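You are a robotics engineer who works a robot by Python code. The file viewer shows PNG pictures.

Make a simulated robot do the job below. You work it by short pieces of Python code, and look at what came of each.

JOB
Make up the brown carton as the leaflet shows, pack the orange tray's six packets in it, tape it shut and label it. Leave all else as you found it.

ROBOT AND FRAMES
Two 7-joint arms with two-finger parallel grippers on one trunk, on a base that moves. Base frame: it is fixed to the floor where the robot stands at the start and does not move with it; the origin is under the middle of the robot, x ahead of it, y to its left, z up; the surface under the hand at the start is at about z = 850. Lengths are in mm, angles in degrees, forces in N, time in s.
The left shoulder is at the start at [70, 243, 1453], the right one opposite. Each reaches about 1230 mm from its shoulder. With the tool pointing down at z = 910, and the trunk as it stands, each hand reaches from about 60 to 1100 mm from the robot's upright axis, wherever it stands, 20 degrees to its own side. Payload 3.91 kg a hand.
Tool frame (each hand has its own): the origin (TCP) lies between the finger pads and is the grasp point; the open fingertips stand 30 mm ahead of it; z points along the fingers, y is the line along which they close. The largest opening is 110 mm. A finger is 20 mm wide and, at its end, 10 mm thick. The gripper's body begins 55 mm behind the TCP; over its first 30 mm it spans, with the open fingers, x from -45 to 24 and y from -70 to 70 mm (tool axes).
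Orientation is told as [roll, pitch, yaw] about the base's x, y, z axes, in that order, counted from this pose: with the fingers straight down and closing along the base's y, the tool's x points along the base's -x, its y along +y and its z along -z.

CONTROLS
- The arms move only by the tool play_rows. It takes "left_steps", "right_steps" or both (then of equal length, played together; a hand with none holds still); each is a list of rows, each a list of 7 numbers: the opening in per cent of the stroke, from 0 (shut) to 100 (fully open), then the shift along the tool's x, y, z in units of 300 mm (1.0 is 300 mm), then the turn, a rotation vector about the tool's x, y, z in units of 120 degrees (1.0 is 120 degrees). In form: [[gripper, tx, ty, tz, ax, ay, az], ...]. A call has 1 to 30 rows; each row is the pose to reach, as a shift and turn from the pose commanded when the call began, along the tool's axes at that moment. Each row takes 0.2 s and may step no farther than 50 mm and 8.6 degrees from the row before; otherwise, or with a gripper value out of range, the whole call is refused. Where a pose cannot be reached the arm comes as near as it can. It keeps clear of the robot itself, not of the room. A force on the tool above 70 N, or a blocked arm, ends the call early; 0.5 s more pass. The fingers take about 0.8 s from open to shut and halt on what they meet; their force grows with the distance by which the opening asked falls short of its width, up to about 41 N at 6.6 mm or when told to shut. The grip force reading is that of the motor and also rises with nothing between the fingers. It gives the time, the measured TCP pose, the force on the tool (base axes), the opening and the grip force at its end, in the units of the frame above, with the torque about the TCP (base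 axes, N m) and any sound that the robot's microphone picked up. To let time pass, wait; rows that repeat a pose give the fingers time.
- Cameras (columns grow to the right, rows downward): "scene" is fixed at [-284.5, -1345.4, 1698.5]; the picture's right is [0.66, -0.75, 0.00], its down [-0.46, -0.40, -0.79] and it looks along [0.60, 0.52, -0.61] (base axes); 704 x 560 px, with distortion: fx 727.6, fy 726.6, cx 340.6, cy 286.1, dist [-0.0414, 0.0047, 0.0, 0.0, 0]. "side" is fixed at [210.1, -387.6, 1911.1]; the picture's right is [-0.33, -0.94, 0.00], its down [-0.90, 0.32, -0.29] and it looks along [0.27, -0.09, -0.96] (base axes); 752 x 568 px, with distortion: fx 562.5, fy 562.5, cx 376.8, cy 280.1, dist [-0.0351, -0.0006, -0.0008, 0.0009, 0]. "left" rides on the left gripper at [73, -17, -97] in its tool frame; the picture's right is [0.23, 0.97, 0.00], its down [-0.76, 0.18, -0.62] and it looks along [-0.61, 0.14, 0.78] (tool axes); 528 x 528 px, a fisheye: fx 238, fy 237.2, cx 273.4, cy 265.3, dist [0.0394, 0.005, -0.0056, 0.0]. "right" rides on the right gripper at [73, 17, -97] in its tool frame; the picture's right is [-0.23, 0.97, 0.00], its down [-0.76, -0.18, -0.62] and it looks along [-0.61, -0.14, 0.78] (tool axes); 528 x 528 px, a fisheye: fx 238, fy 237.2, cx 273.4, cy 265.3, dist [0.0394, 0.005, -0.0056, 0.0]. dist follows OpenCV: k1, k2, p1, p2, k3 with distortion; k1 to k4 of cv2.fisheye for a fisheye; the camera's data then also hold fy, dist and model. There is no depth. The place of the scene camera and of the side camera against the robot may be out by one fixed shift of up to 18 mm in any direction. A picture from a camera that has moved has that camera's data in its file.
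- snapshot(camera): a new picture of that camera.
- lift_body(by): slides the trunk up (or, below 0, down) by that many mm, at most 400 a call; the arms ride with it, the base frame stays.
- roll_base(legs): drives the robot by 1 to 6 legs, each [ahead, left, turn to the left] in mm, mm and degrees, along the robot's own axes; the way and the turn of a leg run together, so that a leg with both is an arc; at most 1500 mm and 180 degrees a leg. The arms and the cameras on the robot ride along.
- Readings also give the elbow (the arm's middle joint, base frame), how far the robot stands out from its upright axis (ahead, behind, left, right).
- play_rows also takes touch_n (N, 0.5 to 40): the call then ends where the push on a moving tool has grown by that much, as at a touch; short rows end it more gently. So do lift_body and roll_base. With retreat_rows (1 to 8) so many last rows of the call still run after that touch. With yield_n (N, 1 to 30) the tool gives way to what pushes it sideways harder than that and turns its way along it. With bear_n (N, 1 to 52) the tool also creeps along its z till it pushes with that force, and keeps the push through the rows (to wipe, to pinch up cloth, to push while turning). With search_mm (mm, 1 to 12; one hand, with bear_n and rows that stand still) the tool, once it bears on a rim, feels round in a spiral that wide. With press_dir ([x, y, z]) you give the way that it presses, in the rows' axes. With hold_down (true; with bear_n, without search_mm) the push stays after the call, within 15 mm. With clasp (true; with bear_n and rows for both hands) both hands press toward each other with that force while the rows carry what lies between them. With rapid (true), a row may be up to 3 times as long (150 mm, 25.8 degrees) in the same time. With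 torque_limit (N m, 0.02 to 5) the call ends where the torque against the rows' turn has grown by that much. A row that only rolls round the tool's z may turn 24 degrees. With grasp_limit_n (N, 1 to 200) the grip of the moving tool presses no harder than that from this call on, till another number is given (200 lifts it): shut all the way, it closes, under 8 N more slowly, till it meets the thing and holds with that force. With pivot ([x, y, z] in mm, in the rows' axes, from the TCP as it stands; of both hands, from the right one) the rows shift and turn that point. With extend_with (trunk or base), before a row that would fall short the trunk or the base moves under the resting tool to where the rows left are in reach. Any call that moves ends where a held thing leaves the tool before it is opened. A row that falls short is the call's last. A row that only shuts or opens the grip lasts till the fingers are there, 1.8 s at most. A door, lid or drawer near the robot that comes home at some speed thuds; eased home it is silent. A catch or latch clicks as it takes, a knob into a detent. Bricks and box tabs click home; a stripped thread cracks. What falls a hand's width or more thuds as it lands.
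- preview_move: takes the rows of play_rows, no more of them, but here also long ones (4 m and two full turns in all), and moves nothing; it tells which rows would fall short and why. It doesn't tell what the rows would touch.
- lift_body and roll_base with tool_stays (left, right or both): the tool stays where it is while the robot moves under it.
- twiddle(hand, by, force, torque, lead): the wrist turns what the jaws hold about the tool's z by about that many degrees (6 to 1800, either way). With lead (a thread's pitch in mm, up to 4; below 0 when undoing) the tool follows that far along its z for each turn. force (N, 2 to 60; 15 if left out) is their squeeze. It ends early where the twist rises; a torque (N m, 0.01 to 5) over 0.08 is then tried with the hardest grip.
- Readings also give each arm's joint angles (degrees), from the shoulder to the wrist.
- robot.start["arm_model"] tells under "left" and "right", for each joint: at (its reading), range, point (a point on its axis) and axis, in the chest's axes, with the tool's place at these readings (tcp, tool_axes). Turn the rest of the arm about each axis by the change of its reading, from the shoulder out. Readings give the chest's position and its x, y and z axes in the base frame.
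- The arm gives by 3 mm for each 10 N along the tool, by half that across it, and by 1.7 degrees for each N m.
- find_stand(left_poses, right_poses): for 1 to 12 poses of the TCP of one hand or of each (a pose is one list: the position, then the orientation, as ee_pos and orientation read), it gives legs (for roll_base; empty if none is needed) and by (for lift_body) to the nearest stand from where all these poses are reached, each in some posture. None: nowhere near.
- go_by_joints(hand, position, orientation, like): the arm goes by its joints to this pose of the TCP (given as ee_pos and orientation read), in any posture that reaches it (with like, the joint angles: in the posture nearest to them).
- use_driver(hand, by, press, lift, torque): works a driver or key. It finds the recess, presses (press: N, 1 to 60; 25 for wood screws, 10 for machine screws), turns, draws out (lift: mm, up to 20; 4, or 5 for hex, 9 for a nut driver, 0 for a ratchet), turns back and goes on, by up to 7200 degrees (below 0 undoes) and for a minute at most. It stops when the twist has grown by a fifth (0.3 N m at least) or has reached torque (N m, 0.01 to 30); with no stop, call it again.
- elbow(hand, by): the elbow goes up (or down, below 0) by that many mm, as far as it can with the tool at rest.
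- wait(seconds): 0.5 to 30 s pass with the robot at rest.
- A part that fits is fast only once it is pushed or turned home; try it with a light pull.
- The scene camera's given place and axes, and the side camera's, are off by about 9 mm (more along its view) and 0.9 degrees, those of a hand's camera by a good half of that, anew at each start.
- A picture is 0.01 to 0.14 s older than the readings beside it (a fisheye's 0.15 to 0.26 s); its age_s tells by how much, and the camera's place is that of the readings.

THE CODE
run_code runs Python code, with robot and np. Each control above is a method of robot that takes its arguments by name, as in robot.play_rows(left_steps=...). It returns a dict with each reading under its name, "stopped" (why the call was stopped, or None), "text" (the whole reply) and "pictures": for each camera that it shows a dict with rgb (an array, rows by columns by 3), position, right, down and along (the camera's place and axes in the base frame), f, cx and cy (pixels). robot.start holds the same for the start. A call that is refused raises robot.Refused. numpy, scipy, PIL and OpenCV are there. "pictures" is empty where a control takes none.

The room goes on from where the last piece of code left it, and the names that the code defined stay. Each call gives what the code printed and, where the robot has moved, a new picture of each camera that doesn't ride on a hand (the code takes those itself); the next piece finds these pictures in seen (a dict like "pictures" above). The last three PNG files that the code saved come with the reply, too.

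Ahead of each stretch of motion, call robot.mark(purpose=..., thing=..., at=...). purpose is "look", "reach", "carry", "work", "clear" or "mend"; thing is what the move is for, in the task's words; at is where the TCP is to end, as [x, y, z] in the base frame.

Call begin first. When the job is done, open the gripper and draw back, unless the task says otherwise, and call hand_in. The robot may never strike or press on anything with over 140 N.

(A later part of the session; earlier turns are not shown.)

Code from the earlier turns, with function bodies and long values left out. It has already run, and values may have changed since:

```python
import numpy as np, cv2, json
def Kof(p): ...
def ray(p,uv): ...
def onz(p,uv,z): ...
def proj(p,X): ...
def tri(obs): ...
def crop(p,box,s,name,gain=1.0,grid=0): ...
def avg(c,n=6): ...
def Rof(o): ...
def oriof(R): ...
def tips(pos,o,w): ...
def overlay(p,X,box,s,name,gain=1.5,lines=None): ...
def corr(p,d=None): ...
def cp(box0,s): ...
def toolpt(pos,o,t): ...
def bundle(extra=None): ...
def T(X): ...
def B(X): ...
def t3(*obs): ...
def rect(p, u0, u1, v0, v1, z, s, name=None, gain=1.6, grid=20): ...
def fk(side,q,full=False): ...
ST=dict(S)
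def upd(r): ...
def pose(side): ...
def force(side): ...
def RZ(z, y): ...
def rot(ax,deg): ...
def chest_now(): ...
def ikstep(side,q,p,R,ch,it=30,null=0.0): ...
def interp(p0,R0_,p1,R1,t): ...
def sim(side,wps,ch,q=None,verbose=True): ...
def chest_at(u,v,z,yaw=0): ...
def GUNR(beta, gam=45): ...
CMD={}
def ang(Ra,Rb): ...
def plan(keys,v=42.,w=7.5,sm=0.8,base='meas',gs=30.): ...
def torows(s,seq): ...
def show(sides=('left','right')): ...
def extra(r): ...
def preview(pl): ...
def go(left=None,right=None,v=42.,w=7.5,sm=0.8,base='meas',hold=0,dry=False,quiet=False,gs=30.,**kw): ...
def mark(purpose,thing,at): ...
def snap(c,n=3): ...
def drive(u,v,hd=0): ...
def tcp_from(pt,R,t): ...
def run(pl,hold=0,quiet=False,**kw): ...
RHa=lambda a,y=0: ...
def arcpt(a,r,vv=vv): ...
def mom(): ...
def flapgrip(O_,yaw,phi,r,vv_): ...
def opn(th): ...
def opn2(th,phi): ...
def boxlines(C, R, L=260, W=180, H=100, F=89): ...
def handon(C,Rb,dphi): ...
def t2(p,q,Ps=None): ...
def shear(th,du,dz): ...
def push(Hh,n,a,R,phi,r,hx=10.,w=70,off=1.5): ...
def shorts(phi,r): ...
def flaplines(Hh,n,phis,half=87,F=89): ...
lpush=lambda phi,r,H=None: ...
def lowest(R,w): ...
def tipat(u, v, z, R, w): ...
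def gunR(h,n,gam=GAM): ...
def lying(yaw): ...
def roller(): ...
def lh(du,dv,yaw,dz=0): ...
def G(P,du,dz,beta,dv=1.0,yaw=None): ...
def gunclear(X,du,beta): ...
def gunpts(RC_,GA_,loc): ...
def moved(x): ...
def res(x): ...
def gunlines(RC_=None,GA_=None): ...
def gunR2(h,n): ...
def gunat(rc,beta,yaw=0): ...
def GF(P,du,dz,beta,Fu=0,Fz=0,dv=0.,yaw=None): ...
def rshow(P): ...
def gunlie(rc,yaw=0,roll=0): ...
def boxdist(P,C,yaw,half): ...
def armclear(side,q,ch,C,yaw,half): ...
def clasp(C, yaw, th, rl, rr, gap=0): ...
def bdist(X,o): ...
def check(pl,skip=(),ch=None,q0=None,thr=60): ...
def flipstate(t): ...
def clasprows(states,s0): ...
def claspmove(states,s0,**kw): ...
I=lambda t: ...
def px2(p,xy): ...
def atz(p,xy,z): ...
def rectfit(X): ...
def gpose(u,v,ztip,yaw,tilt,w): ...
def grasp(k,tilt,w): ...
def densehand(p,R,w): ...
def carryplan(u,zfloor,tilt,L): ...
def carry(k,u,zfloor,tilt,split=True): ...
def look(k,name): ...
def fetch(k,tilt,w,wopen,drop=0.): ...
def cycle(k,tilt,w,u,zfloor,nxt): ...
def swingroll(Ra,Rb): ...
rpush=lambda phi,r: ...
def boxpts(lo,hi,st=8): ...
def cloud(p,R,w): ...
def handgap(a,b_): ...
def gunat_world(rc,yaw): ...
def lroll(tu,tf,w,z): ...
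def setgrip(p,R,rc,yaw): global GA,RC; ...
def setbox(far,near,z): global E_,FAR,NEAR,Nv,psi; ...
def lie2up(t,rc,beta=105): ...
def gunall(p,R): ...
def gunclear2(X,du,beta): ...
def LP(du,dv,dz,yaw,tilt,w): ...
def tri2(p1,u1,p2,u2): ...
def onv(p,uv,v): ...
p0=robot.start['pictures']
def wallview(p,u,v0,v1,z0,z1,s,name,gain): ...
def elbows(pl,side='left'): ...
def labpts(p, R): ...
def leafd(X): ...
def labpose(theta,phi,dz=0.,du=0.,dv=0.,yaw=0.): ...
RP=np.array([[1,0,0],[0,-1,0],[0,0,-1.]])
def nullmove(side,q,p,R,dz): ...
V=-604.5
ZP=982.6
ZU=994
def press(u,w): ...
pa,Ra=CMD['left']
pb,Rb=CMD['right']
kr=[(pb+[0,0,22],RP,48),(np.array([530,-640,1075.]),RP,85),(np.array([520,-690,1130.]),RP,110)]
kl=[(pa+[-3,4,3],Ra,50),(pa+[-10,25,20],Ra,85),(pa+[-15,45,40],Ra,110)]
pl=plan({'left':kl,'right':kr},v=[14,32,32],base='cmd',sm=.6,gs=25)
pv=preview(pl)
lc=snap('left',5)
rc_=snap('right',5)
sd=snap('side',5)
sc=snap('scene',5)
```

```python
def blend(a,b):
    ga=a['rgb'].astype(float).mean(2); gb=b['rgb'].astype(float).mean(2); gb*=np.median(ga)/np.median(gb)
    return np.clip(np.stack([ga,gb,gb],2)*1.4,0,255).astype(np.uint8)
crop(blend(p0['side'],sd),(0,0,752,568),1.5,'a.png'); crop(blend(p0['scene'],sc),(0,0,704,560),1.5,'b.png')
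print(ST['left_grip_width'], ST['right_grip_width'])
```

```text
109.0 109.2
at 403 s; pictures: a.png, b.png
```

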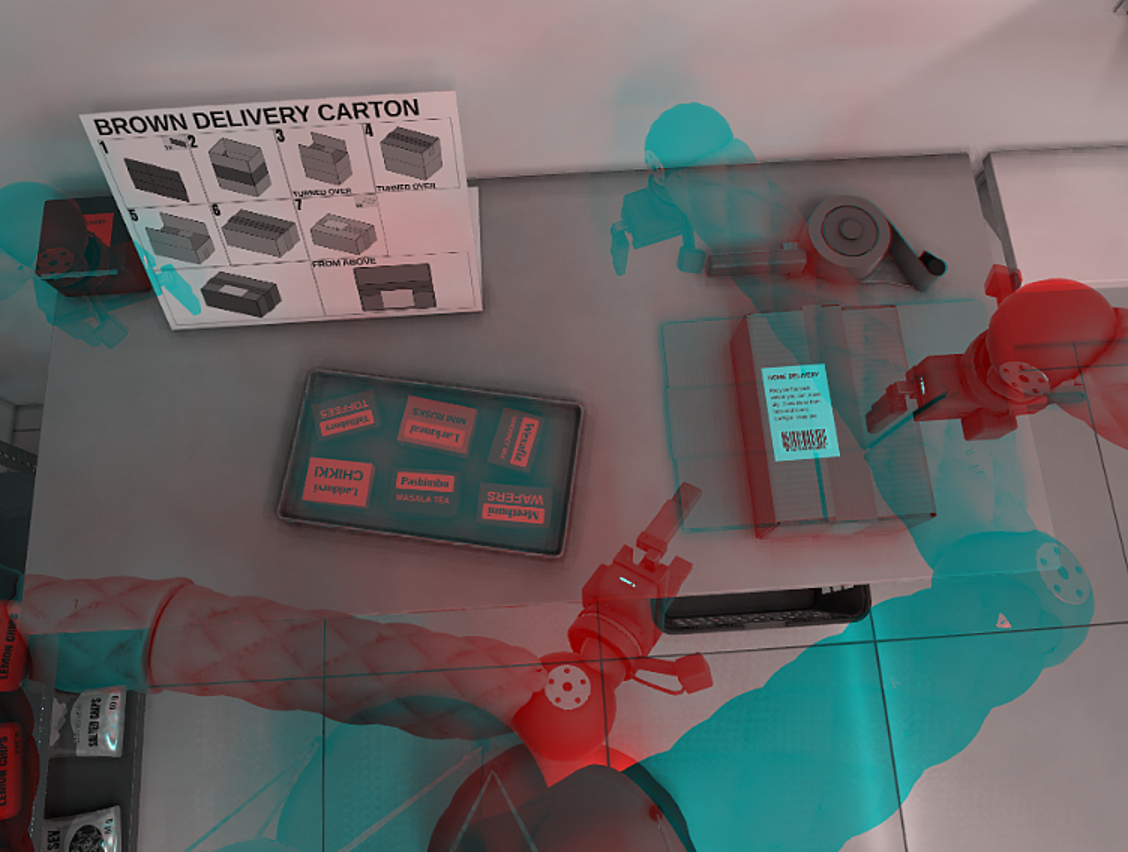

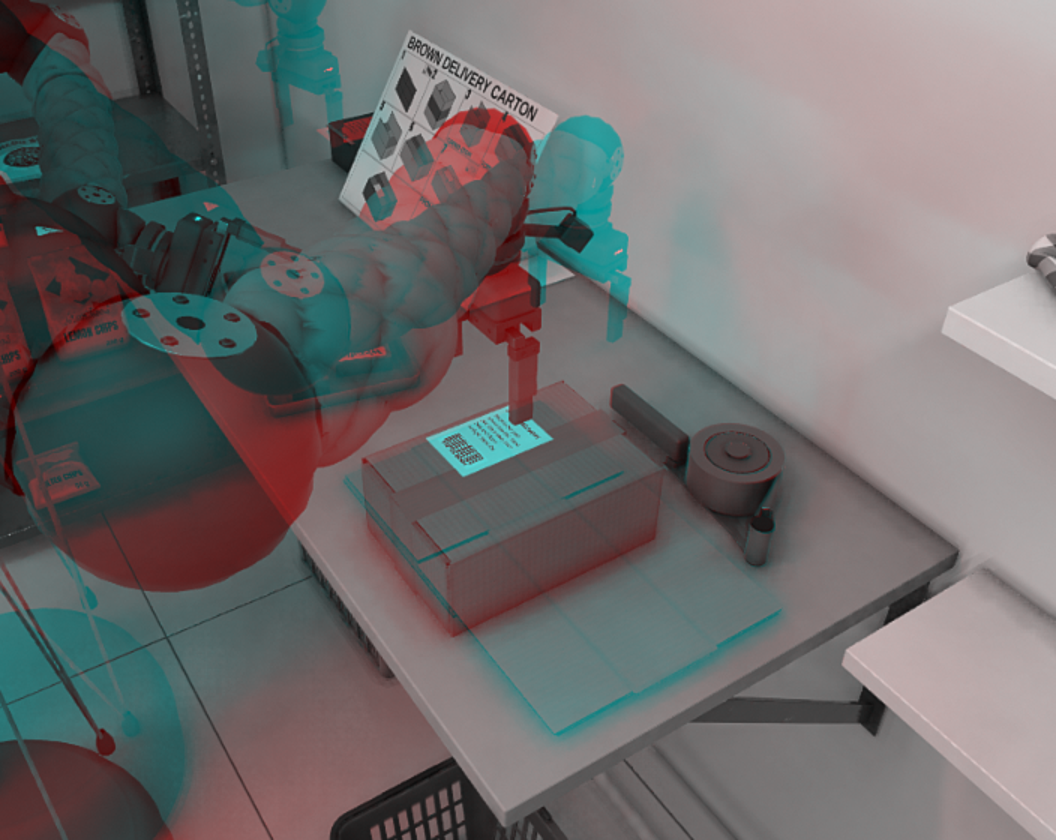

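Request:
hand_in()

```text
Handed in.
```

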